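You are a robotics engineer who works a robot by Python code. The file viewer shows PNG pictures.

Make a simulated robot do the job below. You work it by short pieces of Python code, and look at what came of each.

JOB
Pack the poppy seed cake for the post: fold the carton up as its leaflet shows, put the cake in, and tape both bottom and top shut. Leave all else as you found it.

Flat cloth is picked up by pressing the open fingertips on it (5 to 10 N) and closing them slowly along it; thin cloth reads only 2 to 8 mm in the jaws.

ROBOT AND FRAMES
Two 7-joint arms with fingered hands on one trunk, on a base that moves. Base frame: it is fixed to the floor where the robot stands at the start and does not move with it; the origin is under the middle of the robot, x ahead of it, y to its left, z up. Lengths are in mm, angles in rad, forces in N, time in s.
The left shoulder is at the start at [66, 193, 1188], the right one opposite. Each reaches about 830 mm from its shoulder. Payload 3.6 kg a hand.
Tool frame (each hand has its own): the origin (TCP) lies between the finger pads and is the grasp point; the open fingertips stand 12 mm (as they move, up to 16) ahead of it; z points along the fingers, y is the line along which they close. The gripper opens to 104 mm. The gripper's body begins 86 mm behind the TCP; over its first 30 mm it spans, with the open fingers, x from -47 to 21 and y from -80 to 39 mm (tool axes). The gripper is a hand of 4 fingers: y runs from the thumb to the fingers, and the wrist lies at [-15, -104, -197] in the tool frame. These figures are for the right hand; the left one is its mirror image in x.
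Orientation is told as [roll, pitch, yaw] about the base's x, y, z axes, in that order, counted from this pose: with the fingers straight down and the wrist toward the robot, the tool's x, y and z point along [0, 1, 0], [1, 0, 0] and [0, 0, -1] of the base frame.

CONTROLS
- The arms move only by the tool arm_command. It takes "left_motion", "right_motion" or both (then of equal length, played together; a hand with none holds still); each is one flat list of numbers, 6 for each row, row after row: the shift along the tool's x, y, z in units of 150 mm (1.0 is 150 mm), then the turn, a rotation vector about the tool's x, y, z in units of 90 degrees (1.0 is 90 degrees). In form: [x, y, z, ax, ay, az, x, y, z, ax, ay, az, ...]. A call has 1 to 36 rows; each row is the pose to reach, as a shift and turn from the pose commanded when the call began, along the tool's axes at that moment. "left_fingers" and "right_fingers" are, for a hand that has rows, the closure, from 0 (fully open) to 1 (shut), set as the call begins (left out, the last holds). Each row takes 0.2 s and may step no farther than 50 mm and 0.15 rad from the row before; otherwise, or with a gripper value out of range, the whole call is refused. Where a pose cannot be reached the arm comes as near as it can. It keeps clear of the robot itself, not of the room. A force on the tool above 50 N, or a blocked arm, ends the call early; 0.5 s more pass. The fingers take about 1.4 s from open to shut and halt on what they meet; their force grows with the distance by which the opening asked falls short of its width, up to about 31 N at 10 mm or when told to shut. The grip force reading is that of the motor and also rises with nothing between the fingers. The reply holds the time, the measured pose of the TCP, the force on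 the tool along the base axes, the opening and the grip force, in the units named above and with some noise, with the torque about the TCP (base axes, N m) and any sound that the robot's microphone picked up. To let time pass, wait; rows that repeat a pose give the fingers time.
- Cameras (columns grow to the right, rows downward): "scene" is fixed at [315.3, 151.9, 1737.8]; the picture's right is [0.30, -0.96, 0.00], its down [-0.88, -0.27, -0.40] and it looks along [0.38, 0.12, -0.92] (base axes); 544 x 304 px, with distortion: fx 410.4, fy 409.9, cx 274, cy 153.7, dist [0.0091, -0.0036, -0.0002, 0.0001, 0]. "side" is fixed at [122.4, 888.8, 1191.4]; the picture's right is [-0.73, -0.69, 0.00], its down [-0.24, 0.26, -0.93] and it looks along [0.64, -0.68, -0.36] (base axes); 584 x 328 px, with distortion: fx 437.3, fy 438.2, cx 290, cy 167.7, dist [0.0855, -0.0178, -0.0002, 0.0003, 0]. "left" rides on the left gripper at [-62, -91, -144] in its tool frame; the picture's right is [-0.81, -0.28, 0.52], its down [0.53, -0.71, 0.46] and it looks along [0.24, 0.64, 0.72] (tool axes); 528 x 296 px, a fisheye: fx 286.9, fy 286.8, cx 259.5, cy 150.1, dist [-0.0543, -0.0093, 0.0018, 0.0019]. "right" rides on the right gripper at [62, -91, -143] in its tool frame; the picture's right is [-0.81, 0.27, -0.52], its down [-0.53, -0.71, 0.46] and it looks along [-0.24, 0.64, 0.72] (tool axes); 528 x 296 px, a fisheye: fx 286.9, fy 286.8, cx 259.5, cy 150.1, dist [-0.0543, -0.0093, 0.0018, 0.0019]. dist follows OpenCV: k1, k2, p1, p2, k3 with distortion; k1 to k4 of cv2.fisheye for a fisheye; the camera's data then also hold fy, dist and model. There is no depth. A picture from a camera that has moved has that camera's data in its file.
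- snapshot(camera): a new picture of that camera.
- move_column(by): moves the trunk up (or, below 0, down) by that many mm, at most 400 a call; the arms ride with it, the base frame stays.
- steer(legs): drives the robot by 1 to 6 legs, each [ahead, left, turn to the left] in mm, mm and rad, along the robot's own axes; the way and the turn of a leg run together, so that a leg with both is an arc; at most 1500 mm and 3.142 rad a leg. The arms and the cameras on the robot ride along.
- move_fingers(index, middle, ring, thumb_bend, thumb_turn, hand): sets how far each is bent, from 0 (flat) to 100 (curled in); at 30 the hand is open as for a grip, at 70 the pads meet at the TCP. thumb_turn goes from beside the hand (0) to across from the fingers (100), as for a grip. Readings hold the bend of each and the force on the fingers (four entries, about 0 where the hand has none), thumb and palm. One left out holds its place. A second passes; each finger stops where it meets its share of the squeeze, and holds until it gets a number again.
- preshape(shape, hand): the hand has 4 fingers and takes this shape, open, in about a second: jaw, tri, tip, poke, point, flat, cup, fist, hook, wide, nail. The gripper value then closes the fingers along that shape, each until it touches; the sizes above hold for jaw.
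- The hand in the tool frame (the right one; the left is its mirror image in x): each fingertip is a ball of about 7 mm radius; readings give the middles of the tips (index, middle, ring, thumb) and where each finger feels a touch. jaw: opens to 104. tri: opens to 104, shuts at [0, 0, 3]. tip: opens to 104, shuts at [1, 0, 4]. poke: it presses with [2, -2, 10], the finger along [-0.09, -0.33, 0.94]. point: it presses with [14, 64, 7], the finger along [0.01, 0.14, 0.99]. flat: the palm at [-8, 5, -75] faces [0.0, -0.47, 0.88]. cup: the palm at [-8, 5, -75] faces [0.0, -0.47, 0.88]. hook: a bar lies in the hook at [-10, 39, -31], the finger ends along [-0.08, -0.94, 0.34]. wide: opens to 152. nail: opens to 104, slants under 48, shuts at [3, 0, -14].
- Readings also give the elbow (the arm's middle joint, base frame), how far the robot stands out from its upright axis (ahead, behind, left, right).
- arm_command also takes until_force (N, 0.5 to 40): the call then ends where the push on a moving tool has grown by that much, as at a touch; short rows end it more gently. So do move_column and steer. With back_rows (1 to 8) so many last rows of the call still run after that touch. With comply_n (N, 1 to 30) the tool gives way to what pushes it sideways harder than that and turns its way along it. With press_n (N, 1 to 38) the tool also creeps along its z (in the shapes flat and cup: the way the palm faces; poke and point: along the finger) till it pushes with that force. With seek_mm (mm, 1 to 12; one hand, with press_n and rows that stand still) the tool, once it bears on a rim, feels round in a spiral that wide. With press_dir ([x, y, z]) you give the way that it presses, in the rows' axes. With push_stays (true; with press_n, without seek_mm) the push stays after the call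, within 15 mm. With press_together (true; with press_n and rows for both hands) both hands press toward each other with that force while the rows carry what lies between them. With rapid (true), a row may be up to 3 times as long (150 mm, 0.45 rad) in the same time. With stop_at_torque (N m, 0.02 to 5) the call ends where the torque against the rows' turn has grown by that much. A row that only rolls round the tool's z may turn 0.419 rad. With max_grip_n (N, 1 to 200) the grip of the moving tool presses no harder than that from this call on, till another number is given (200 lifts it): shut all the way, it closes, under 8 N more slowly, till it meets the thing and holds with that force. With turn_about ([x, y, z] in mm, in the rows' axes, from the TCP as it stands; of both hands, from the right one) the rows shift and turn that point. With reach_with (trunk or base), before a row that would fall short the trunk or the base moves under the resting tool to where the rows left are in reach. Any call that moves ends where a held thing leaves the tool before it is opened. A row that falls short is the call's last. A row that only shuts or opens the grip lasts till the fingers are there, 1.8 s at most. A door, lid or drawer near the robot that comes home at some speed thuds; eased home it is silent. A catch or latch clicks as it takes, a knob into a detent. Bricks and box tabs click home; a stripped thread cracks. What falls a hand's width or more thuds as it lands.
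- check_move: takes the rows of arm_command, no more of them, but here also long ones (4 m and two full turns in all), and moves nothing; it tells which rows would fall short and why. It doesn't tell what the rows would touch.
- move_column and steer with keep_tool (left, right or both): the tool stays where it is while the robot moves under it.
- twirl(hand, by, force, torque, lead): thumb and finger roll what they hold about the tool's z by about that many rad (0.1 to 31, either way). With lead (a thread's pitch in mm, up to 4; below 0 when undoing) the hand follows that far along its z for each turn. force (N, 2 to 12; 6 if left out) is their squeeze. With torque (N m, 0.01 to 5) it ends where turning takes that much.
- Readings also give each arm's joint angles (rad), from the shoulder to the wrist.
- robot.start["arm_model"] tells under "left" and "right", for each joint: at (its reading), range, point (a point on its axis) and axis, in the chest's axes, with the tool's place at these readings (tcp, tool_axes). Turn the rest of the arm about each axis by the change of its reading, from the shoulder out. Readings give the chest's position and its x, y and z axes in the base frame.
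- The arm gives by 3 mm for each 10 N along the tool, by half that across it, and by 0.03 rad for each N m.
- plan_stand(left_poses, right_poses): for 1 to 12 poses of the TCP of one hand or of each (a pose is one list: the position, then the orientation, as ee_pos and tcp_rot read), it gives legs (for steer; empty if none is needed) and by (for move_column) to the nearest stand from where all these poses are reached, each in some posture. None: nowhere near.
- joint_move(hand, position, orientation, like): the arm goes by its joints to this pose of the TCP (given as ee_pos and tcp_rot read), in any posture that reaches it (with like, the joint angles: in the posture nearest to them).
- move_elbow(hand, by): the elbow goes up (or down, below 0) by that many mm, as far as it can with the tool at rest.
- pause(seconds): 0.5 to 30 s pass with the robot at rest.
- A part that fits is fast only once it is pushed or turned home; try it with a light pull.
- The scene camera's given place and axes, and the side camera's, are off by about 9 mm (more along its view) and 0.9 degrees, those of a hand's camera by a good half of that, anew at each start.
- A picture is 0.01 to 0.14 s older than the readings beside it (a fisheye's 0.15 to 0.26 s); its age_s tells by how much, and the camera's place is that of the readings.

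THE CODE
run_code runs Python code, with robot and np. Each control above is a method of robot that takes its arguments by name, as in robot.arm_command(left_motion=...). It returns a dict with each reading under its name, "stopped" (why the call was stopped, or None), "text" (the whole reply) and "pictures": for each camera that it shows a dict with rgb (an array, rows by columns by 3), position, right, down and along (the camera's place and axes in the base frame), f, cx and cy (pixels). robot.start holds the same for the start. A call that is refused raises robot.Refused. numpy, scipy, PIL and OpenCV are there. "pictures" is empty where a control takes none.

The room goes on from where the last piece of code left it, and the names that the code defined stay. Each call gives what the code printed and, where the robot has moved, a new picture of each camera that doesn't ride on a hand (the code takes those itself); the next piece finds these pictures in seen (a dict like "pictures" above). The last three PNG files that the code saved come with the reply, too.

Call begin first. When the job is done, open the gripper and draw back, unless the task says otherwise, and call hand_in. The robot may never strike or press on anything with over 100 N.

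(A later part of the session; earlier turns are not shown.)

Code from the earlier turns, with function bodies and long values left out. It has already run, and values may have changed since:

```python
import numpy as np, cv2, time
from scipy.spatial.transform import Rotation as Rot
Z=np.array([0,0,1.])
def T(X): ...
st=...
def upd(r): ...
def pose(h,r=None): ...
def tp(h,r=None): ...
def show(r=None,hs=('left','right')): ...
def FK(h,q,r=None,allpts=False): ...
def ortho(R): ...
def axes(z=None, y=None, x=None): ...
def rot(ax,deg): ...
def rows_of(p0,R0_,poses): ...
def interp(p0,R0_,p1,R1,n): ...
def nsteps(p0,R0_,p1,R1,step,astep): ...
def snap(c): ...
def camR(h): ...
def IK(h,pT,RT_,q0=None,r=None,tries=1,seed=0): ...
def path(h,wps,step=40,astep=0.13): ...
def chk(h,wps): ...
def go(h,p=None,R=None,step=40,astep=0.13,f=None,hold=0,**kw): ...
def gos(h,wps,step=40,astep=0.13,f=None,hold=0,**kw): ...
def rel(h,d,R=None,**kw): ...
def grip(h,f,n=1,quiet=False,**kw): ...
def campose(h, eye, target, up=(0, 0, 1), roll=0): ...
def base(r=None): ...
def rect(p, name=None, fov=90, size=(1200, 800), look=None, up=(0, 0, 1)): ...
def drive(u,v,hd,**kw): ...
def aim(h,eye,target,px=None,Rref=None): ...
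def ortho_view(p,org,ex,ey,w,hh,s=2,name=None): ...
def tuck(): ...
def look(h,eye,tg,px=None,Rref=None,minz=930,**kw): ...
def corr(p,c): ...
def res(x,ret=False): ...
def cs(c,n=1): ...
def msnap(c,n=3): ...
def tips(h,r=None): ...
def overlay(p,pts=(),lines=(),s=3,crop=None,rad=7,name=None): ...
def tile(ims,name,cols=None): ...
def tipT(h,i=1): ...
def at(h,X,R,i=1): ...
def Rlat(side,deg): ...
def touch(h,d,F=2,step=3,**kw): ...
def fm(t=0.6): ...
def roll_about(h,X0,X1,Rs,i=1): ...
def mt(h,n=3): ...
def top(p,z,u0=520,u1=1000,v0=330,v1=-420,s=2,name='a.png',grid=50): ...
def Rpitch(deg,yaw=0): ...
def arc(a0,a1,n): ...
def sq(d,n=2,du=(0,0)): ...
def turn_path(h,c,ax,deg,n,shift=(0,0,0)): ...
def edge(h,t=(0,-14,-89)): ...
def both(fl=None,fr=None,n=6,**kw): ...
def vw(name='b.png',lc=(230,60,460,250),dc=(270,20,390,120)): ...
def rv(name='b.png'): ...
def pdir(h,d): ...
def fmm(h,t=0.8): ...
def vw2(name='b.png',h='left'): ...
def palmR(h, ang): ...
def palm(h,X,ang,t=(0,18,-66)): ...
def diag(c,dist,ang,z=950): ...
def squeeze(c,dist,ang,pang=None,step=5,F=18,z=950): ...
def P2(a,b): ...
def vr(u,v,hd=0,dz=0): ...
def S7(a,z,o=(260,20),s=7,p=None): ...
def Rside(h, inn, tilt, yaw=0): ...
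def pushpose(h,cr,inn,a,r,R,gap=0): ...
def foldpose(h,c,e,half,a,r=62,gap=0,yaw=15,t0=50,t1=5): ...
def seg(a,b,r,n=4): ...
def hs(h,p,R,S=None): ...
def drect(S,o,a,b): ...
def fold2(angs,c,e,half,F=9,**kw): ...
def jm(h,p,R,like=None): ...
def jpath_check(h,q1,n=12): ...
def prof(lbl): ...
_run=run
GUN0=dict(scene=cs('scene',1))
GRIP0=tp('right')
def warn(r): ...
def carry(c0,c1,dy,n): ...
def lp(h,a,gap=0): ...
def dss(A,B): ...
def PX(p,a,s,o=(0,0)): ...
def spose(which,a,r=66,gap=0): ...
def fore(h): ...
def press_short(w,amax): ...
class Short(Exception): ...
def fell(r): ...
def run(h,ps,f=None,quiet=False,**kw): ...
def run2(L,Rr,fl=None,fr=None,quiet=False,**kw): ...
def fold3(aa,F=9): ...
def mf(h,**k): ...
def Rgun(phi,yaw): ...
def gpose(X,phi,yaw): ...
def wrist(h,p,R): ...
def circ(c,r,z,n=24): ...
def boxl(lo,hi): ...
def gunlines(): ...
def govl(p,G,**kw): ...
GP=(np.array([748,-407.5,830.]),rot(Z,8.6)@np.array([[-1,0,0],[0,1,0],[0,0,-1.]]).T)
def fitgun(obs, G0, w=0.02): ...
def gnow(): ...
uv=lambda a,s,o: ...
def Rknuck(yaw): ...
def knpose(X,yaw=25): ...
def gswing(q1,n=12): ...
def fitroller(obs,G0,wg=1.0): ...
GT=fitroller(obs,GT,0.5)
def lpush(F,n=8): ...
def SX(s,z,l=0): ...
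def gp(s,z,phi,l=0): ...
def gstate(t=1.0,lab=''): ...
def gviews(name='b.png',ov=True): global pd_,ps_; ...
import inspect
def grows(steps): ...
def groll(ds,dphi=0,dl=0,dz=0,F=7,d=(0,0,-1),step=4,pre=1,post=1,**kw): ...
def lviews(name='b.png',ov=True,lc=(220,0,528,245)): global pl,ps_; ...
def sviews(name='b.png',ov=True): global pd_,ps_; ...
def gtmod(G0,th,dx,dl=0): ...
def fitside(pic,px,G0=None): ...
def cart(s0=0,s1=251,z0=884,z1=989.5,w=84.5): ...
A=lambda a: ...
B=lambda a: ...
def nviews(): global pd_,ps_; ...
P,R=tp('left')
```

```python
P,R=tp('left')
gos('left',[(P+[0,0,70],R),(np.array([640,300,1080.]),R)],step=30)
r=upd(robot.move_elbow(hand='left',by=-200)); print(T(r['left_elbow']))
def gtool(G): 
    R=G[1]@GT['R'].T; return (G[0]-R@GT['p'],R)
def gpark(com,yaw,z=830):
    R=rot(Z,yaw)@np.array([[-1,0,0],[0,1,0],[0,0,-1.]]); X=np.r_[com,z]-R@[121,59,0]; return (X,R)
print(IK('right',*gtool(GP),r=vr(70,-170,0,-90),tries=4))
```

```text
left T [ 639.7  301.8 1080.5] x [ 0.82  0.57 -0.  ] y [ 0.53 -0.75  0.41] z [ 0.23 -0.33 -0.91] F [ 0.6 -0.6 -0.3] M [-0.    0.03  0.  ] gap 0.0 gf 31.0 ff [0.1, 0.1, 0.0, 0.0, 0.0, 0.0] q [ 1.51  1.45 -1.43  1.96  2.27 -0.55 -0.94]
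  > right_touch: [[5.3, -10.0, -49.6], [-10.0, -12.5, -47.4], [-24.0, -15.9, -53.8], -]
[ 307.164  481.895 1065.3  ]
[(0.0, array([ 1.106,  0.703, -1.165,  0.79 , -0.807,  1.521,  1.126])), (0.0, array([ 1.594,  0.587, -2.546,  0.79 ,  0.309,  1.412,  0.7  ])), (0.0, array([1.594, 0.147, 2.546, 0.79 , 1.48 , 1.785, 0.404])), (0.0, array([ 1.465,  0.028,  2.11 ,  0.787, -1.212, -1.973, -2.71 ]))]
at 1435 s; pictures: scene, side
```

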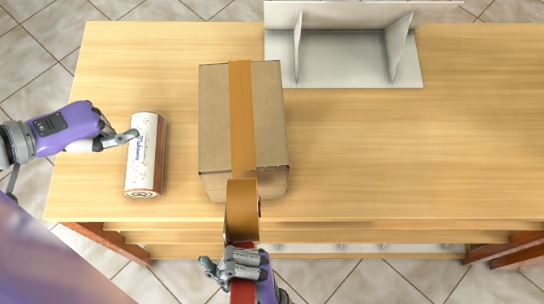

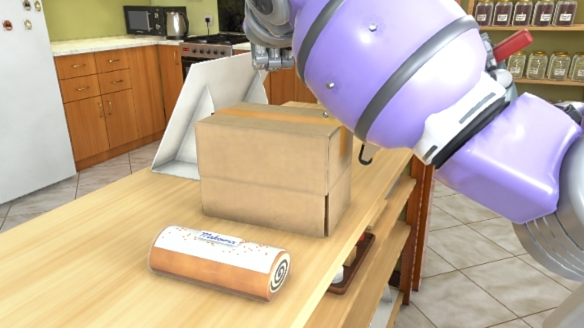

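```python
from scipy.spatial.transform import Slerp
def interp(A,B,n):
    sl=Slerp([0,1],Rot.from_matrix([A[1],B[1]])); return [(A[0]+(B[0]-A[0])*k/n,sl(k/n).as_matrix()) for k in range(1,n+1)]
def elbow(h,q,r=None):
    o=FK(h,q,r=r,allpts=True); return o
o=elbow('right',st.r['right_joint angles']); print(o, st.r['right_elbow'])
print(robot.start['arm_model']['right'].keys() if isinstance(robot.start['arm_model']['right'],dict) else robot.start['arm_model']['right'])
print([j['range'] for j in robot.start['arm_model']['right']['joints']] if 'joints' in robot.start['arm_model']['right'] else robot.start['arm_model']['right'])
```

```text
(array([ 363.229,  252.726, 1127.579]), array([[-0.77 ,  0.63 , -0.103],
       [-0.319, -0.24 ,  0.917],
       [ 0.553,  0.738,  0.386]]), array([[ 231.552,   15.215, 1280.474],
       [ 251.456,  -49.806, 1280.481],
       [ 237.195,  -90.811, 1197.593],
       [ 214.592, -163.08 ,  990.611],
       [ 252.031,  -78.293,  962.997],
       [ 329.107,  101.764,  966.079],
       [ 345.517,  134.152, 1007.402]])) [214.4, -161.4, 988.1]
dict_keys(['at', 'range', 'point', 'axis', 'slides', 'tcp', 'tool_axes'])
{'at': [1.07757, 0.01955, -0.69674, 2.01917, -0.00559, -1.98304, 0.69516], 'range': [[-1.15192, 2.96706], [-0.40143, 2.56563], [-2.56563, 2.56563], [0.03491, 2.51327], [-2.86234, 2.86234], [-2.00713, 2.00713], [-3.00197, 3.00197]], 'point': [[20.0, -124.6, 0.0], [20.0, -192.6, 0.0], [102.4, -194.4, -44.3], [305.7, -180.0, -128.2], [329.4, -118.3, -57.6], [320.7, -3.4, 100.8], [369.9, -3.5, 76.2]], 'axis': [[0.0, -1.0, 0.0], [-0.4734, 0.0, -0.8808], [0.8807, -0.0195, -0.4733], [0.2906, -0.7668, 0.5723], [-0.0447, 0.5866, 0.8087], [0.2853, -0.7683, 0.573], [0.8951, -0.0002, -0.4459]], 'slides': [False, False, False, False, False, False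, False], 'tcp': [502.2, 11.5, -29.1], 'tool_axes': [[0.0004, 1.0, 0.0004], [0.8948, -0.0006, 0.4465], [0.4465, 0.0002, -0.8948]]}
at 1435 s; pictures: none, as the robot has not moved
```

```python
def simpath(h,ps,r=None,q0=None,verbose=False):
    q=np.array(st.r[h+'_joint angles']) if q0 is None else np.array(q0); out=[]
    for p,R in ps:
        s=IK(h,p,R,q0=q,r=r); e,q=s[0] if len(s) else (99,q)
        el=T(FK(h,q,r=r,allpts=True)[2][3]); out.append((e,q,el))
        if verbose: print(round(e,1),q.round(2),el.round())
    return out
b0,h0=base(); print(b0,h0)
P,R=tp('right')
for (bu,bv,dz) in [(70,-170,-90),(100,-200,-120),(70,-200,-150)]:
  for yaw in (8,0,-10):
    r=vr(bu,bv,0,dz); P1=P+np.r_[bu-b0[0],bv-b0[1],dz]
    Gk=gpark((619,-368),yaw); B=gtool(Gk); Bu=(B[0]+Z*120,B[1])
    o=simpath('right',interp((P1,R),Bu,10)+interp(Bu,B,3),r=r)
    print(bu,bv,dz,yaw,'maxerr %.1f'%max(x[0] for x in o),o[-1][1].round(2),'elbow',o[-1][2].round(),'min v',min(x[2][1] for x in o).round(), 'tcp',B[0].round())
```

```text
[189.369  73.257] -0.0007000000000000339
70 -170 -90 8 maxerr 0.0 [ 1.06  0.7  -1.05  0.81 -0.89  1.53  1.16] elbow [ 298. -547. 1022.] min v -617.0 tcp [ 507. -387.  771.]
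70 -170 -90 0 maxerr 0.0 [ 0.97  0.79 -1.03  1.04 -0.84  1.32  1.28] elbow [ 271. -570. 1020.] min v -626.0 tcp [ 506. -372.  771.]
70 -170 -90 -10 maxerr 0.0 [ 0.89  0.88 -1.04  1.25 -0.78  1.04  1.38] elbow [ 246. -589. 1022.] min v -634.0 tcp [ 507. -352.  771.]
100 -200 -120 8 maxerr 0.0 [ 0.97  0.85 -1.03  1.22 -0.87  1.36  1.34] elbow [ 294. -614. 1001.] min v -657.0 tcp [ 507. -387.  771.]
100 -200 -120 0 maxerr 0.0 [ 0.91  0.92 -1.03  1.37 -0.84  1.15  1.42] elbow [ 274. -629. 1003.] min v -665.0 tcp [ 506. -372.  771.]
100 -200 -120 -10 maxerr 0.0 [ 0.86  0.99 -1.06  1.54 -0.81  0.88  1.51] elbow [ 257. -642. 1009.] min v -674.0 tcp [ 507. -352.  771.]
70 -200 -150 8 maxerr 0.0 [ 1.08  0.81 -1.05  1.14 -0.86  1.42  1.38] elbow [ 286. -605.  983.] min v -653.0 tcp [ 507. -387.  771.]
70 -200 -150 0 maxerr 0.0 [ 1.02  0.89 -1.05  1.32 -0.83  1.21  1.47] elbow [ 265. -622.  984.] min v -661.0 tcp [ 506. -372.  771.]
70 -200 -150 -10 maxerr 0.0 [ 0.98  0.97 -1.09  1.5  -0.8   0.93  1.58] elbow [ 247. -637.  990.] min v -670.0 tcp [ 507. -352.  771.]
at 1435 s; pictures: none, as the robot has not moved
```

```python
P,R=tp('right')
gos('right',[(P+[0,-30,120],R)],step=25)
bu,bv,dz=80,-130,-110
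P,R=tp('right'); r=vr(bu,bv,0,dz); P1=P+np.r_[bu-b0[0],bv-b0[1],dz]
Gk=gpark((619,-355),0); B=gtool(Gk); Bu=(B[0]+Z*120,B[1])
o=simpath('right',interp((P1,R),Bu,10)+interp(Bu,B,3),r=r,verbose=True)
print(tp('left')[0]+np.r_[bu-b0[0],bv-b0[1],dz])
```

```text
Traceback (most recent call last):
  File "code213", line 2, in <module>
    gos('right',[(P+[0,-30,120],R)],step=25)
    ~~~^^^^^^^^^^^^^^^^^^^^^^^^^^^^^^^^^^^^^
TypeError: interp() takes 3 positional arguments but 5 were given
at 1435 s; pictures: none, as the robot has not moved
```

```python
import dis
pinterp=interp
users=[k for k,v in list(globals().items()) if callable(v) and hasattr(v,'__code__') and ('interp' in v.__code__.co_names or 'elbow' in v.__code__.co_names or 'cart' in v.__code__.co_names or 'A' in v.__code__.co_names or 'B' in v.__code__.co_names or 'PR' in v.__code__.co_names)]
print(users)
dis.dis(path)
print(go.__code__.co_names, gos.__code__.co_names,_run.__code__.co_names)
```

```text
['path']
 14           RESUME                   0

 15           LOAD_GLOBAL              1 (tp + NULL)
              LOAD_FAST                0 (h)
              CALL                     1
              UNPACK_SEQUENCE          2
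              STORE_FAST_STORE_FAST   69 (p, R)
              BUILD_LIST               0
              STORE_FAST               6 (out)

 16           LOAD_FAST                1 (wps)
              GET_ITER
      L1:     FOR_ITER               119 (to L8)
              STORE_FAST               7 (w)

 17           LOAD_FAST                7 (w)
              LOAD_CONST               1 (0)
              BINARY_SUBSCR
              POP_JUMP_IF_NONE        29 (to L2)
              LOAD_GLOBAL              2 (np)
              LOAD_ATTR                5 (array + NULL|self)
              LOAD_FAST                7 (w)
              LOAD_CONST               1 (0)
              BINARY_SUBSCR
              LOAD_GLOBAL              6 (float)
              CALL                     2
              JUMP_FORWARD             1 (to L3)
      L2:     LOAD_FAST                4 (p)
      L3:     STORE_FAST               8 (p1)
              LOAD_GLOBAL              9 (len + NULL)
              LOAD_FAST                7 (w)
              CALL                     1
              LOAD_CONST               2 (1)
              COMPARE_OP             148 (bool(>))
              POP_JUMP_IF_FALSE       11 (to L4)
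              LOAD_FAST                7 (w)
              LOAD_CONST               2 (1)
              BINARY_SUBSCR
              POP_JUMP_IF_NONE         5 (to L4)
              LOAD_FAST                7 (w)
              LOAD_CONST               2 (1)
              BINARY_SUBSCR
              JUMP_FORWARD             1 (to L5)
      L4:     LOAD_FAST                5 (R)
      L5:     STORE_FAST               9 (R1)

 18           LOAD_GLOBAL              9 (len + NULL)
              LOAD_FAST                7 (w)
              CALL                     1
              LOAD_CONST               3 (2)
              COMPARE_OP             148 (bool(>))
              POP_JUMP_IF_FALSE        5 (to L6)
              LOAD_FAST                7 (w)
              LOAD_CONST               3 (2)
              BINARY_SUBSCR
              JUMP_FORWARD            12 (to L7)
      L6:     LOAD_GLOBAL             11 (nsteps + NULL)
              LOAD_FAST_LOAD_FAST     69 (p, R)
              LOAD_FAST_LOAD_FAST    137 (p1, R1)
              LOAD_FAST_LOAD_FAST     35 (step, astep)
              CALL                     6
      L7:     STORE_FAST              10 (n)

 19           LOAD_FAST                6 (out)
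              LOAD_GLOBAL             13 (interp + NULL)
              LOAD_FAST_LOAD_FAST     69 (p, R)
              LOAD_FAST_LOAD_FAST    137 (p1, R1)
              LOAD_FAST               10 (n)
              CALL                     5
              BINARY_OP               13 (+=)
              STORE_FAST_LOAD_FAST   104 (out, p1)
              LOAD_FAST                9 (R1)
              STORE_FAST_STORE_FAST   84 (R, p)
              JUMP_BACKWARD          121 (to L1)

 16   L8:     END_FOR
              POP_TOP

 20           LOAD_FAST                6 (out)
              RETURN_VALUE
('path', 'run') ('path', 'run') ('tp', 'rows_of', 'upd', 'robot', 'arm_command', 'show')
at 1435 s; pictures: none, as the robot has not moved
```

```python
def interp(p0,R0,p1,R1,n):
    p0=np.array(p0,float);p1=np.array(p1,float); rv=Rot.from_matrix(R0.T@R1).as_rotvec()
    return [(p0+(p1-p0)*k/n,R0@Rot.from_rotvec(rv*k/n).as_matrix()) for k in range(1,n+1)]
def pinterp(A,B,n): return interp(*A,*B,n)
P,R=tp('right')
gos('right',[(P+[0,-30,120],R)],step=25)
bu,bv,dz=80,-130,-110
P,R=tp('right'); r=vr(bu,bv,0,dz); P1=P+np.r_[bu-b0[0],bv-b0[1],dz]
Gk=gpark((619,-355),0); B=gtool(Gk); Bu=(B[0]+Z*120,B[1])
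o=simpath('right',pinterp((P1,R),Bu,10)+pinterp(Bu,B,3),r=r,verbose=True)
print(tp('left')[0]+np.r_[bu-b0[0],bv-b0[1],dz])
```

```text
right T [ 419.4  105.4 1248.4] x [-0.83 -0.08  0.55] y [ 0.53 -0.42  0.74] z [0.17 0.91 0.39] F [-0.9 -0.1 -3.9] M [0.2  0.37 0.01] gap 34.1 gf 48.3 ff [18.1, 17.9, 25.1, 0.0, 0.0, 35.7] q [-0.05  0.42 -0.71  2.51  0.18  0.43  0.91]
  > right_touch: [[4.1, -9.6, -50.0], [-9.4, -13.2, -48.0], [-23.9, -16.1, -53.8], -]
0.0 [ 0.03  0.63 -0.59  2.47  0.22  0.48  1.01] [  80. -497.  911.]
0.0 [ 0.11  0.83 -0.52  2.39  0.23  0.56  1.12] [ 108. -546.  949.]
0.0 [ 0.2   1.   -0.51  2.29  0.19  0.66  1.21] [ 130. -579.  988.]
0.0 [ 0.31  1.11 -0.55  2.17  0.11  0.76  1.32] [ 149. -598. 1019.]
0.0 [ 0.44  1.17 -0.6   2.04 -0.02  0.86  1.43] [ 164. -606. 1039.]
0.0 [ 0.57  1.18 -0.66  1.91 -0.18  0.97  1.52] [ 179. -607. 1049.]
0.0 [ 0.7   1.17 -0.72  1.78 -0.34  1.08  1.59] [ 196. -605. 1052.]
0.0 [ 0.82  1.13 -0.77  1.66 -0.5   1.18  1.62] [ 213. -600. 1054.]
0.0 [ 0.92  1.09 -0.82  1.54 -0.66  1.28  1.62] [ 231. -593. 1055.]
0.0 [ 1.02  1.05 -0.87  1.42 -0.81  1.36  1.59] [ 250. -585. 1056.]
0.0 [ 0.97  1.   -0.89  1.34 -0.83  1.35  1.5 ] [ 253. -576. 1040.]
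0.0 [ 0.94  0.94 -0.91  1.24 -0.85  1.36  1.41] [ 257. -563. 1023.]
0.0 [ 0.92  0.86 -0.92  1.1  -0.86  1.37  1.31] [ 265. -547. 1007.]
[530.762  98.191 970.3  ]
at 1437 s; pictures: scene, side
```

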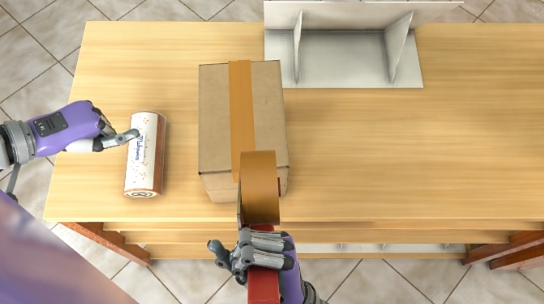

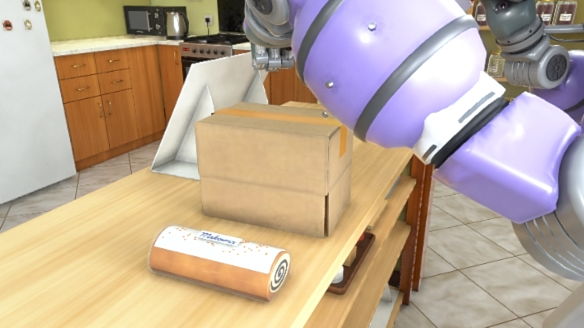

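```python
drive(bu,bv,0); print(base())
P,R=tp('left'); gos('left',[(P+[-20,80,40],R)],step=30,quiet=True)
r=upd(robot.move_column(by=dz)); warn(r); show()
print(chk('right',[Bu,B]))
```

```text
base (array([  87.394, -129.054]), -0.0007000000000000339) None
(array([  87.394, -129.054]), -0.0007000000000000339)
  !! right hand out of reach, approached as far as the arm can: row 1
left T [ 511.9  180.5 1116.4] x [ 0.82  0.58 -0.  ] y [ 0.53 -0.75  0.4 ] z [ 0.23 -0.33 -0.91] F [-0.1 -0.4 -0.2] M [-0.03  0.01  0.  ] gap 0.0 gf 30.9 ff [0.0, 0.1, 0.0, 0.0, 0.1, 0.0] q [ 0.47  0.88  0.37  1.86  1.74 -1.47 -0.71]
right T [ 311.3  -95.5 1242. ] x [-0.83 -0.08  0.54] y [ 0.53 -0.41  0.75] z [0.16 0.91 0.38] F [ 0.5 -0.5 -4.7] M [0.2  0.41 0.01] gap 34.1 gf 48.7 ff [18.2, 18.0, 25.2, 0.0, 0.0, 35.8] q [-0.04  0.42 -0.7   2.51  0.13  0.44  0.94]
  > right_touch: [[5.0, -9.9, -50.3], [-10.2, -13.1, -48.2], [-24.2, -17.4, -54.0], -]
['every row is in reach']
at 1441 s; pictures: scene, side
```

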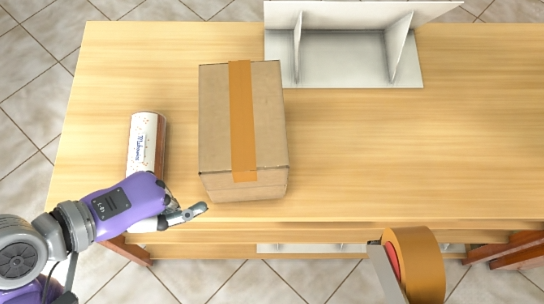

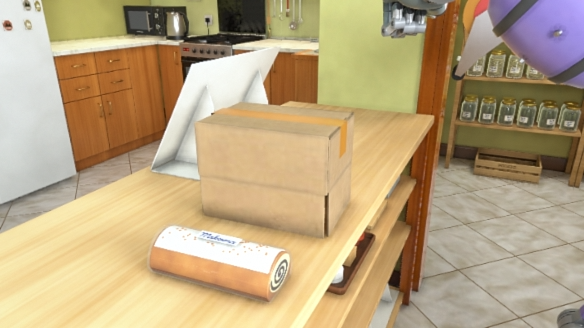

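```python
print(T(st.r['chest position']), st.r['trunk travel left (down, up)'])
Bh=(B[0]+Z*240,B[1])
print(chk('right',[Bh]))
gos('right',[Bh],step=25,astep=0.09)
print(T(st.r['right_elbow']))
r=upd(robot.move_column(by=-100)); warn(r); show(); print(T(st.r['chest position']),T(st.r['right_elbow']))
ps_=cs('scene',2); pd_=cs('side',2); G=gnow()
tile([govl(ps_,G,s=4,crop=(380,100,544,304)),govl(pd_,G,s=4,crop=(330,20,560,200))],'b.png')
```

```text
[ 101.121 -129.005 1279.3  ] [-496.0, 40.0]
['every row is in reach']
right T [ 504.1 -359.8 1011.3] x [-1.   -0.06  0.02] y [-0.04  0.89  0.45] z [-0.05  0.45 -0.89] F [-0.  -0.1 -3.9] M [-0.    0.49  0.  ] gap 34.9 gf 46.5 ff [15.2, 17.9, 29.1, 0.0, 0.0, 31.6] q [ 1.03  1.08 -0.84  1.47 -0.8   1.37  1.63]
  > right_touch: [[4.5, -11.2, -50.3], [-10.2, -13.0, -48.4], [-24.2, -15.5, -53.3], -]
[ 247.909 -586.117 1164.5  ]
left T [ 511.2  180.1 1016.7] x [ 0.82  0.58 -0.01] y [ 0.53 -0.75  0.4 ] z [ 0.23 -0.33 -0.92] F [ 0.1  0.2 -0.1] M [0.01 0.01 0.  ] gap 0.0 gf 31.3 ff [0.1, 0.1, 0.1, 0.1, 0.0, 0.0] q [ 0.51  0.94  0.52  1.98  1.83 -1.43 -0.67]
right T [ 504.1 -358.9  911.3] x [-1.   -0.05  0.02] y [-0.04  0.89  0.45] z [-0.04  0.45 -0.89] F [ 0.  -0.6 -4.9] M [ 0.08  0.47 -0.02] gap 34.9 gf 47.1 ff [15.0, 18.1, 29.9, 0.1, 0.1, 31.8] q [ 1.07  1.18 -0.68  1.65 -0.79  1.32  1.68]
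  > right_touch: [[4.2, -10.8, -50.0], [-9.9, -12.8, -48.0], [-24.5, -16.2, -52.8], -]
[ 140.027 -130.456 1172.5  ] [ 249.528 -603.573 1061.9  ]
at 1448 s; pictures: scene, side, b.png
```

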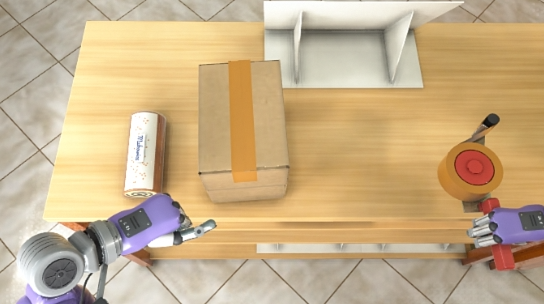

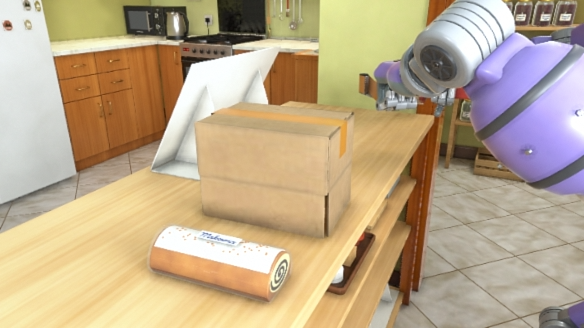

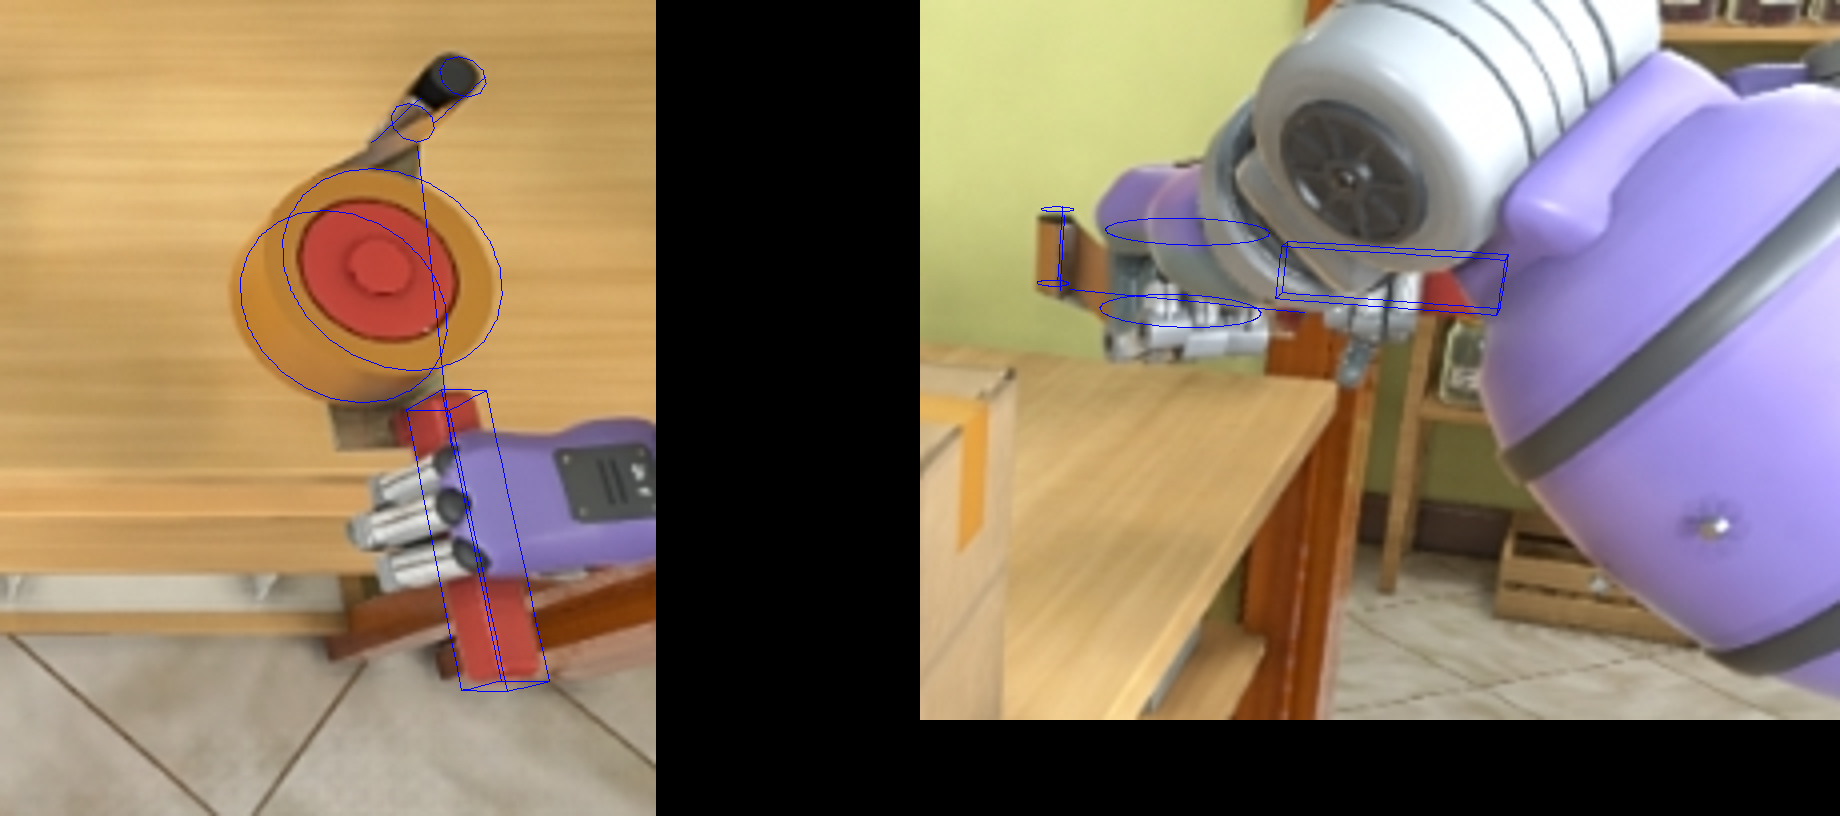

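```python
gos('right',[(B[0]+Z*18,B[1])],step=20)
print(fmm('right'))
for k in range(12):
    P,R=tp('right')
    r=upd(robot.arm_command(right_motion=[float(x) for x in np.r_[R.T@[0,0,-2.5]/150,0,0,0]]*1)); warn(r)
    r=upd(robot.pause(seconds=0.6)); F=T(r['right_mean force']); G=gnow()
    print(G[0].round(1),F.round(1),T(r['right_moment']).round(2))
    if F[2]>-1.5: break
ps_=cs('scene',2); pd_=cs('side',2); G=gnow()
tile([govl(ps_,G,s=4,crop=(380,100,544,304)),govl(pd_,G,s=5,crop=(340,70,540,220))],'b.png')
```

```text
right T [ 505.1 -356.8  788.6] x [-1.   -0.06  0.02] y [-0.04  0.89  0.45] z [-0.05  0.45 -0.89] F [ 1.   0.3 -4.1] M [0.04 0.52 0.01] gap 34.9 gf 47.4 ff [15.1, 18.0, 29.9, 0.0, 0.1, 31.9] q [ 0.97  0.99 -0.76  1.38 -0.88  1.32  1.41]
  > right_touch: [[5.8, -10.8, -49.9], [-10.4, -12.7, -48.6], [-24.6, -16.1, -52.5], -]
(array([-0.4, -0.1, -4.1]), array([0.03, 0.47, 0.  ]), [15.0, 18.2, 30.1, 0.0, 0.0, 31.7])
[ 738.9 -411.3  845.3] [-0.1  0.5 -4.1] [-0.01  0.45  0.  ]
[ 740.3 -411.4  842. ] [-0.  -0.1 -4.4] [0.02 0.46 0.01]
[ 740.9 -411.6  840.1] [-0.2  0.2 -4.1] [-0.02  0.49 -0.03]
[ 741.3 -413.3  837.3] [-0.1 -0.2 -4.3] [-0.02  0.48  0.  ]
[ 740.6 -411.7  835.3] [-0.1 -0.2 -3.9] [-0.01  0.46 -0.01]
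[ 740.6 -414.4  833.5] [ 0.4  0.3 -2.9] [-0.01  0.3   0.  ]
[ 740.7 -412.9  834.5] [-0.2 -0.3 -0.4] [0.1  0.18 0.01]
at 1459 s; pictures: scene, side, b.png
```

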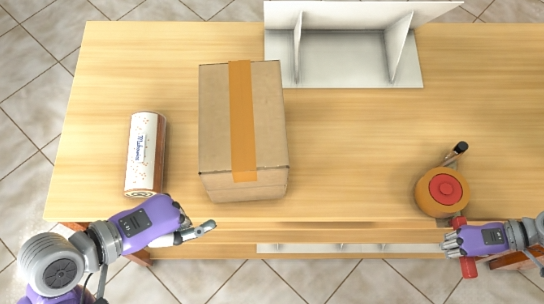

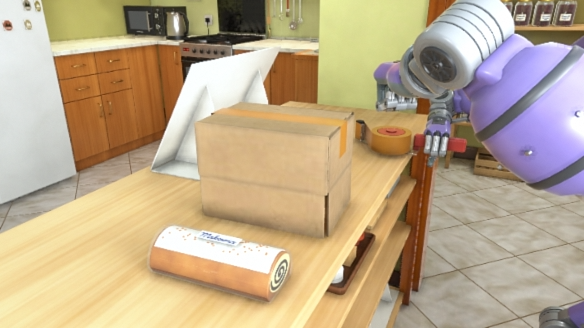

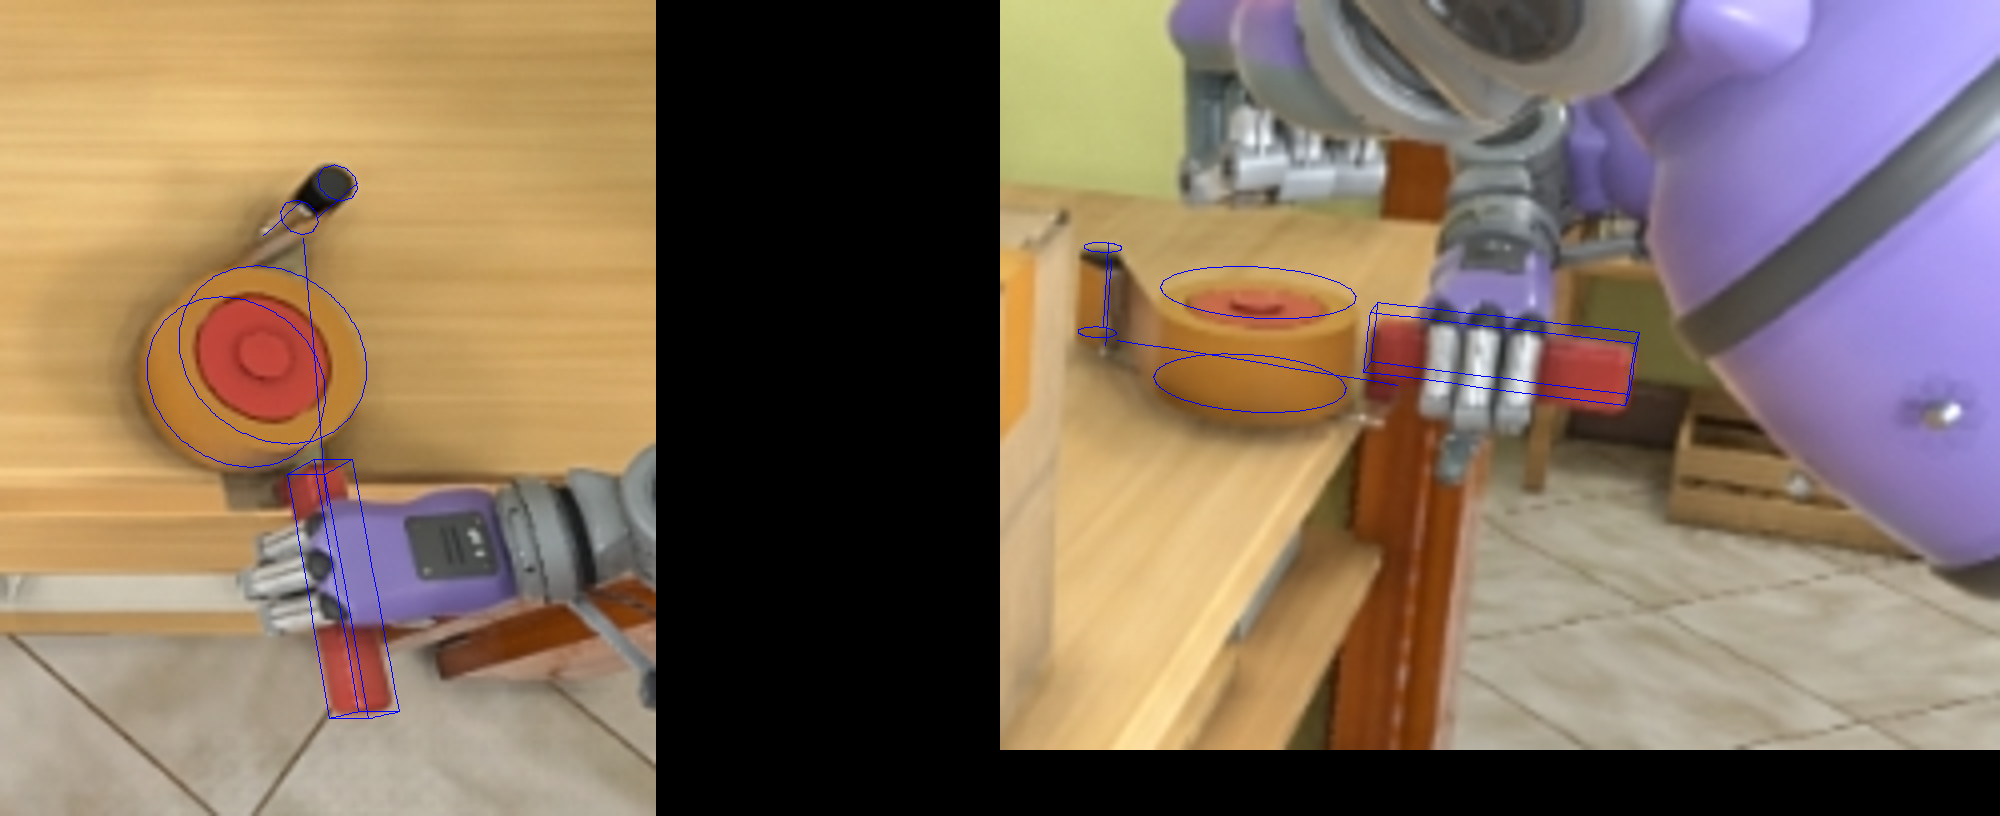

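```python
mf('right',thumb_bend=35)
for b in (90,84,72,55,35):
    mf('right',index=b,middle=b,ring=b); print(T(st.r['right_force']).round(1))
ps_=cs('scene',2); pd_=cs('side',2); G=gnow()
tile([govl(ps_,G,s=4,crop=(380,100,544,304)),govl(pd_,G,s=4.8,crop=(340,70,540,220))],'b.png')
```

```text
{'thumb_bend': 35} [94.0, 94.0, 94.0, 33.0, 100.0] [[5.1, -11.8, -46.8], [-10.7, -12.7, -47.0], [-24.3, -19.2, -52.9], [-32.2, -45.5, -2.3]] [14.8, 13.7, 24.7, 0.1, 0.1, 35.1] [[5.2, -10.8, -49.5], [-9.7, -9.8, -51.1], [-23.9, -16.4, -53.4], None] None
{'index': 90, 'middle': 90, 'ring': 90} [92.0, 90.0, 91.0, 33.0, 100.0] [[4.4, -16.6, -42.0], [-9.1, -13.7, -39.0], [-23.9, -21.8, -44.7], [-32.2, -45.5, -2.3]] [0.7, 0.0, 1.1, 0.0, 0.0, 2.8] [[10.4, 19.4, -71.0], None, [-29.0, 17.7, -72.5], None] None
[-0.6  0.6  2. ]
{'index': 84, 'middle': 84, 'ring': 84} [83.0, 84.0, 84.0, 33.0, 100.0] [[5.2, -14.4, -22.4], [-9.8, -13.2, -25.4], [-24.1, -18.9, -28.0], [-32.2, -45.5, -2.3]] [0.3, 0.0, 0.1, 0.0, 0.0, 2.2]  None
[-0.5  0.1  3.1]
{'index': 72, 'middle': 72, 'ring': 72} [74.0, 72.0, 72.0, 33.0, 100.0] [[5.0, -3.2, -3.8], [-9.9, 2.1, 0.9], [-26.9, 3.2, -3.0], [-32.2, -45.5, -2.3]] [0.1, 0.0, 0.1, 0.0, 0.0, 3.3]  None
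[-0.7 -0.8  4. ]
{'index': 55, 'middle': 55, 'ring': 55} [55.0, 55.0, 55.0, 33.0, 100.0] [[5.5, 25.7, 3.5], [-11.2, 26.6, 3.9], [-27.4, 26.8, 0.1], [-32.2, -45.5, -2.3]] [0.0, 0.0, 0.1, 0.0, 0.0, 3.5]  None
[-0.7 -0.7  3.7]
{'index': 35, 'middle': 35, 'ring': 35} [35.0, 35.0, 35.0, 33.0, 100.0] [[5.4, 51.2, 4.2], [-10.9, 52.1, 3.1], [-28.4, 52.6, -0.2], [-32.2, -45.5, -2.3]] [0.0, 0.0, 0.0, 0.0, 0.1, 3.4]  None
[-1.2  0.1  2.8]
at 1466 s; pictures: scene, side, b.png
```

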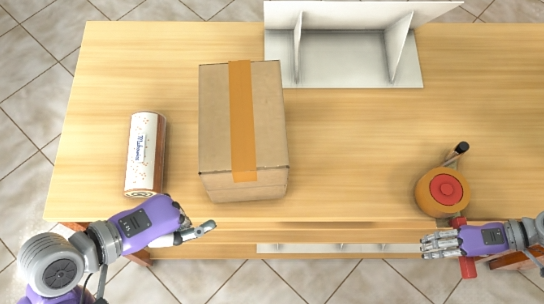

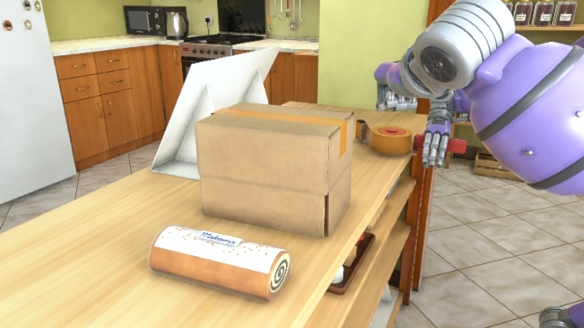

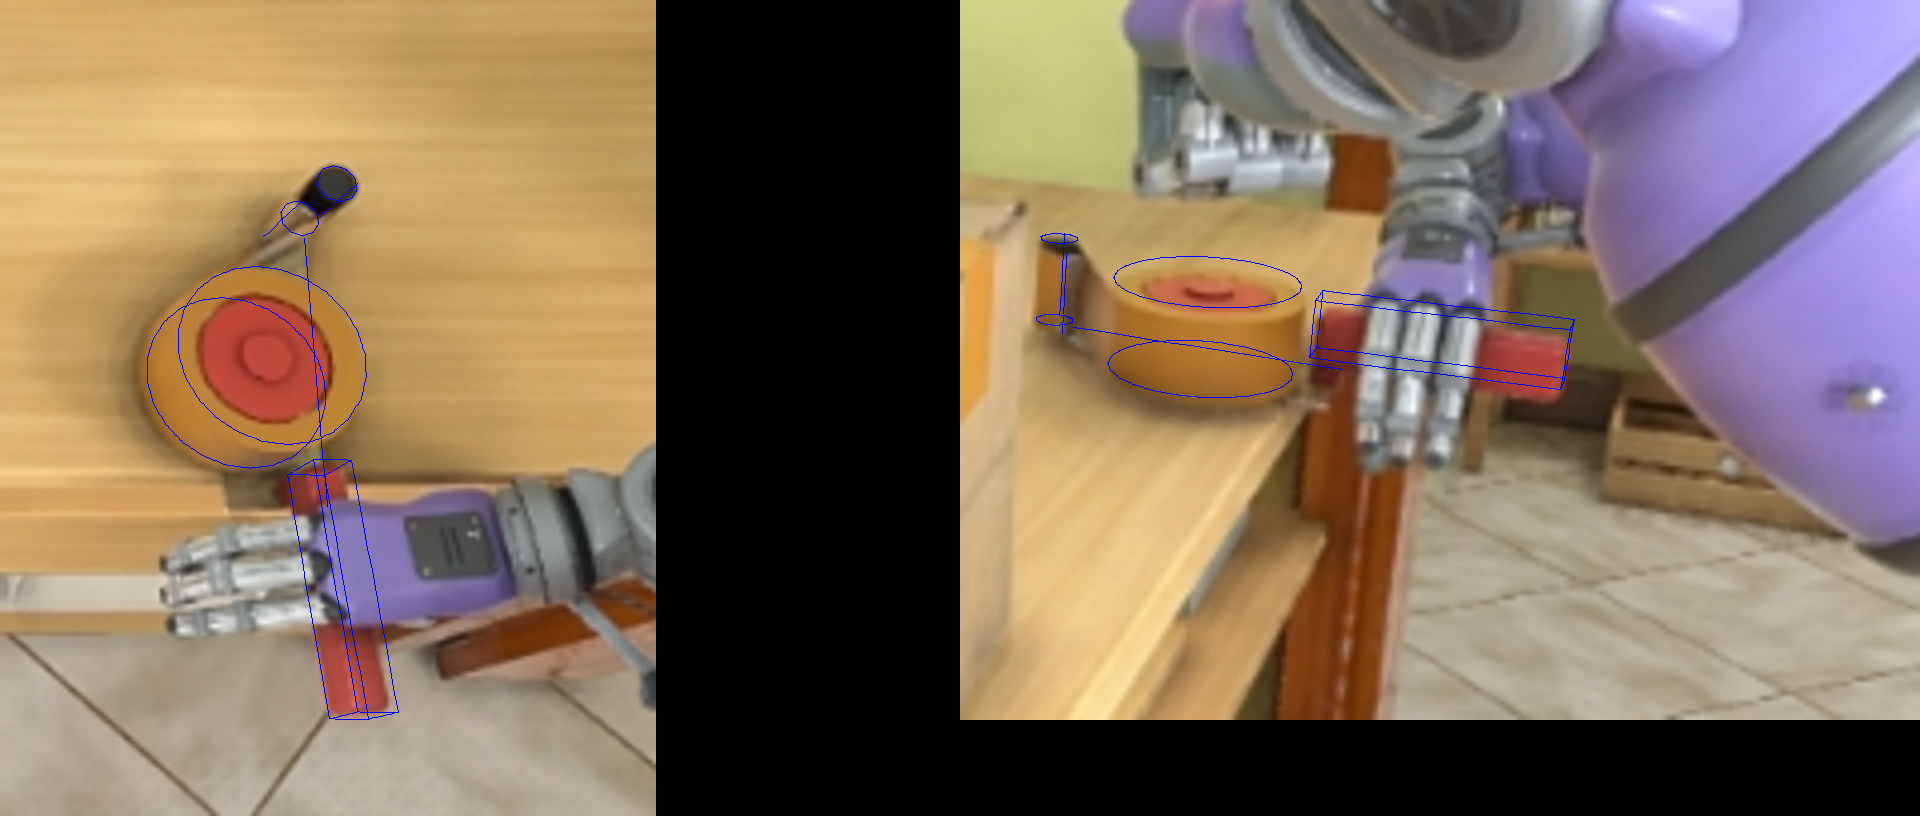

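```python
PARK=dict(tool=tp('right'),GT={k:v.copy() for k,v in GT.items()},G=gnow(),base=base(),chest=T(st.r['chest position']),q=list(st.r['right_joint angles']))
P,R=tp('right')
run('right',[(P-R[:,2]*k,R) for k in (1.5,3,5,8,12,18,26,38,55,75,100,125)])
ps_=cs('scene',3); pd_=cs('side',2); G=PARK['G']; PARK['scene']=ps_
tile([govl(ps_,G,s=4,crop=(380,100,544,304)),govl(pd_,G,s=4.8,crop=(340,70,540,220))],'b.png')
```

```text
right T [ 510.5 -414.3  884.3] x [-1.   -0.06  0.02] y [-0.04  0.89  0.45] z [-0.04  0.45 -0.89] F [-0.3  0.5  0.6] M [ 0.02  0.   -0.02] gap 91.4 gf 0.1 ff [0.0, 0.0, 0.0, 0.0, 0.0, 0.0] q [ 1.07  1.16 -0.68  1.42 -0.78  1.48  1.51]
at 1468 s; pictures: scene, side, b.png
```

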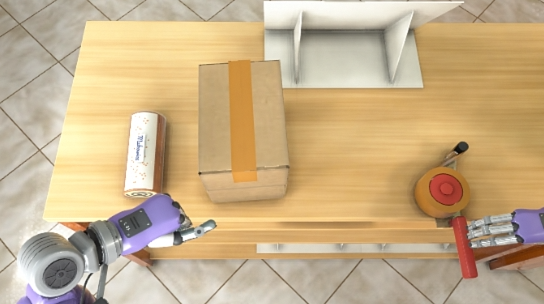

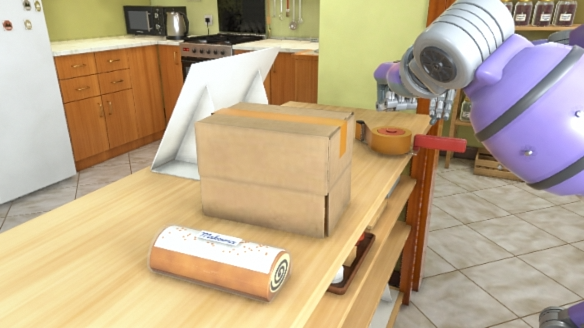

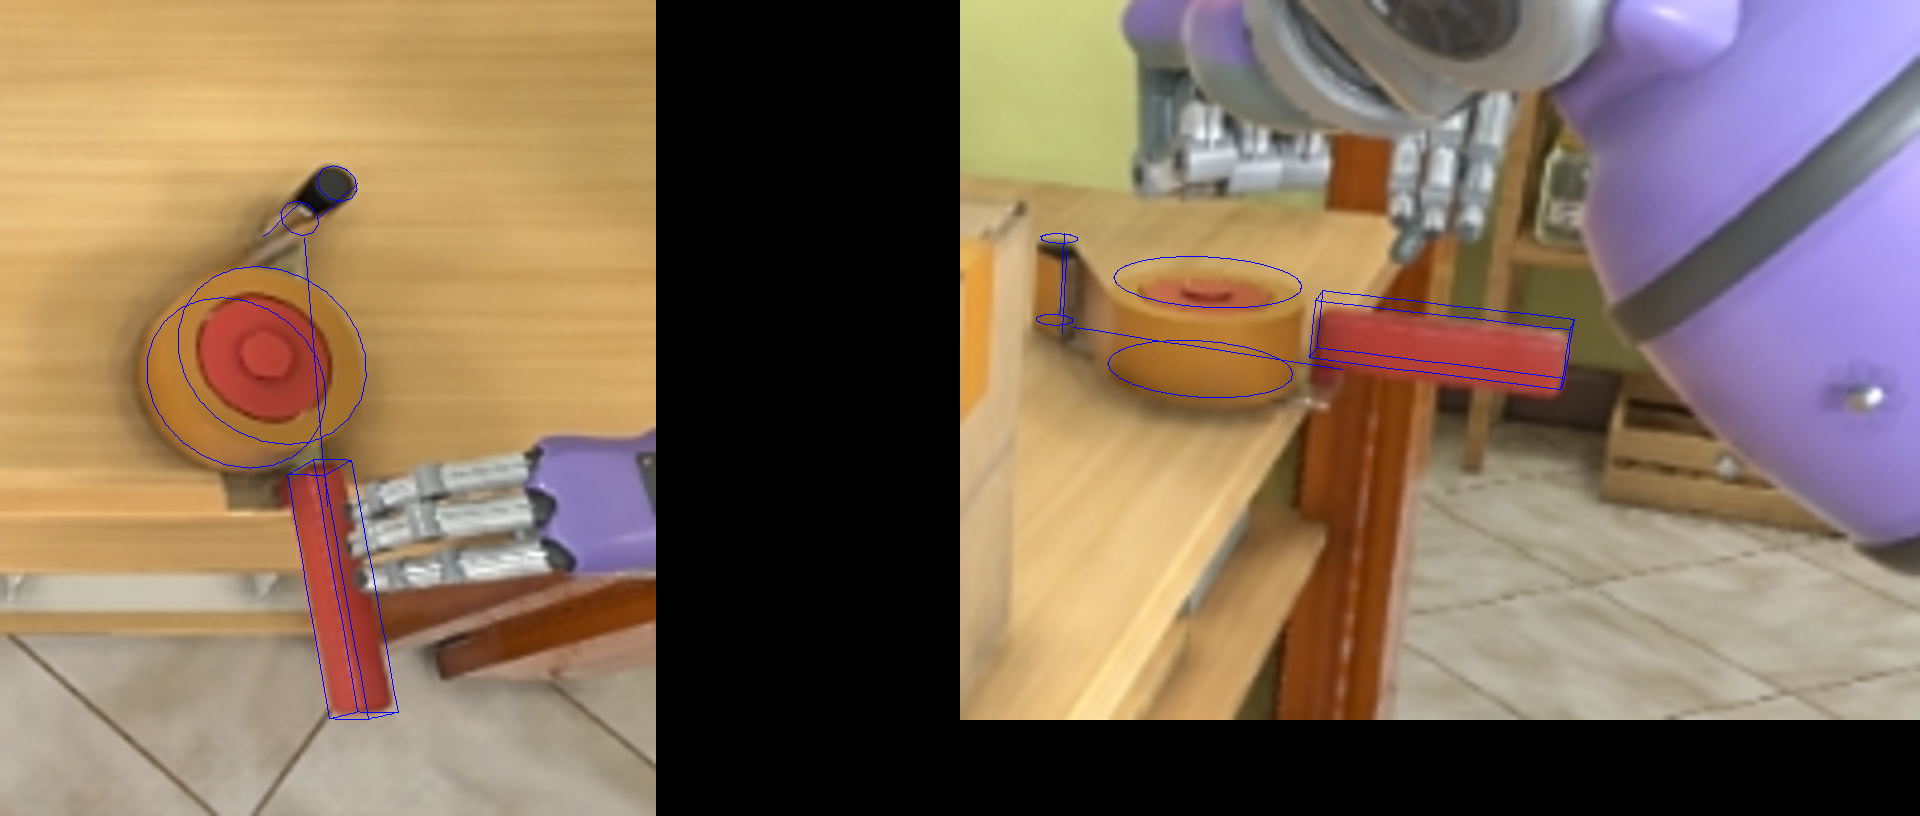

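```python
P,R=tp('right')
gos('right',[(P+[-20,40,110],R),(np.array([470,-300,1020.]),R)],step=30)
for h in ('left','right'):
    upd(robot.preshape(shape='flat',hand=h)); print(h,st.r[h+'_fingertips'],st.r[h+'_bend'])
show(); print(st.r['stands out'])
```

```text
right T [ 470. -300. 1019.] x [-1.   -0.06  0.02] y [-0.04  0.89  0.45] z [-0.05  0.45 -0.89] F [-0.9 -0.6  0. ] M [0.02 0.   0.02] gap 91.4 gf 0.0 ff [0.1, 0.1, 0.0, 0.0, 0.1, 0.1] q [ 1.21  1.26 -0.62  1.98 -0.76  1.22  2.03]
left [[-13.9, 93.3, -19.7], [10.6, 98.0, -12.3], [30.4, 88.0, -13.9], [-40.1, 56.1, -46.8]] [3.0, 6.0, 9.0, 74.0, 11.0]
right [[10.8, 93.1, -22.4], [-11.1, 103.0, -16.3], [-32.3, 93.4, -18.0], [53.0, 47.4, -41.4]] [3.0, 2.0, 5.0, 32.0, 20.0]
left T [ 512.5  181.5 1014.3] x [ 0.82  0.58 -0.01] y [ 0.53 -0.75  0.4 ] z [ 0.23 -0.33 -0.92] F [-0.2  0.6 -0.5] M [-0.   -0.01 -0.01] gap 0.0 gf 0.0 ff [0.0, 0.0, 0.0, 0.1, 0.0, 0.1] q [ 0.51  0.94  0.51  1.98  1.83 -1.43 -0.67]
right T [ 470.  -300.3 1019. ] x [-1.   -0.06  0.02] y [-0.04  0.89  0.45] z [-0.05  0.45 -0.89] F [-0.3  0.3 -0.4] M [-0.04  0.02 -0.02] gap 95.9 gf 0.1 ff [0.1, 0.1, 0.0, 0.0, 0.0, 0.0] q [ 1.21  1.26 -0.62  1.98 -0.76  1.22  2.03]
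[509.0, 260.0, 555.0, 558.0]
at 1472 s; pictures: scene, side
```

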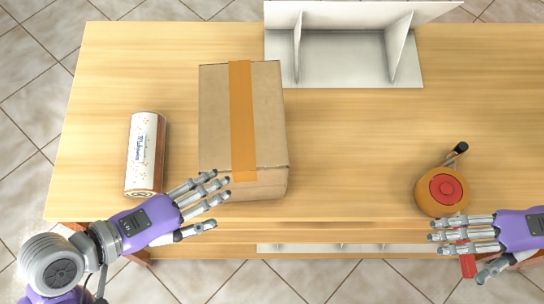

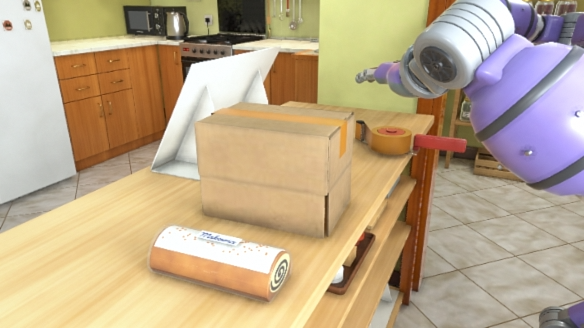

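```python
for h in ('left','right'):
    upd(robot.pause(seconds=0.6)); upd(robot.preshape(shape='flat',hand=h)); print(h,st.r[h+'_fingertips'],st.r[h+'_bend'])
for b in (0,10,20):
    mf('right',index=b,middle=b,ring=b)
mf('right',index=0,middle=40,ring=0)
upd(robot.preshape(shape='flat',hand='right')); print(st.r['right_fingertips'],st.r['right_bend'])
```

```text
left [[-10.9, 96.6, -23.7], [10.9, 106.5, -18.9], [32.9, 97.8, -23.9], [-40.1, 56.1, -46.8]] [0.0, 0.0, 0.0, 71.0, 0.0]
right [[12.0, 96.7, -25.3], [-10.6, 105.3, -20.4], [-32.0, 98.2, -23.8], [40.1, 56.4, -47.3]] [1.0, 1.0, 0.0, 32.0, 0.0]
{'index': 0, 'middle': 0, 'ring': 0} [1.0, 1.0, 0.0, 32.0, 0.0] [[12.0, 96.7, -25.3], [-10.6, 105.3, -20.4], [-32.0, 98.2, -23.8], [40.1, 56.4, -47.3]] [0.1, 0.0, 0.1, 0.0, 0.0, 0.0]  None
{'index': 10, 'middle': 10, 'ring': 10} [11.0, 10.0, 10.0, 33.0, 5.0] [[8.9, 85.2, -13.6], [-11.2, 91.6, -7.3], [-30.3, 87.3, -13.2], [40.1, 56.4, -47.3]] [0.1, 0.0, 0.1, 0.0, 0.0, 0.0]  None
{'index': 20, 'middle': 20, 'ring': 20} [20.0, 20.0, 20.0, 33.0, 11.0] [[8.8, 72.6, -4.2], [-10.7, 76.3, 0.0], [-28.6, 73.4, -5.6], [41.1, 56.7, -47.1]] [0.0, 0.0, 0.0, 0.1, 0.0, 0.0]  None
{'index': 0, 'middle': 40, 'ring': 0} [2.0, 40.0, 0.0, 33.0, 6.0] [[10.9, 95.7, -23.2], [-9.9, 45.0, 3.1], [-32.9, 97.2, -24.8], [40.4, 57.4, -47.1]] [0.0, 0.0, 0.1, 0.1, 0.0, 0.1]  None
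[[11.6, 95.8, -24.8], [-11.0, 106.4, -19.3], [-32.9, 97.2, -24.8], [40.4, 57.4, -47.1]] [1.0, 0.0, 0.0, 70.0, 0.0]
at 1480 s; pictures: scene, side
```

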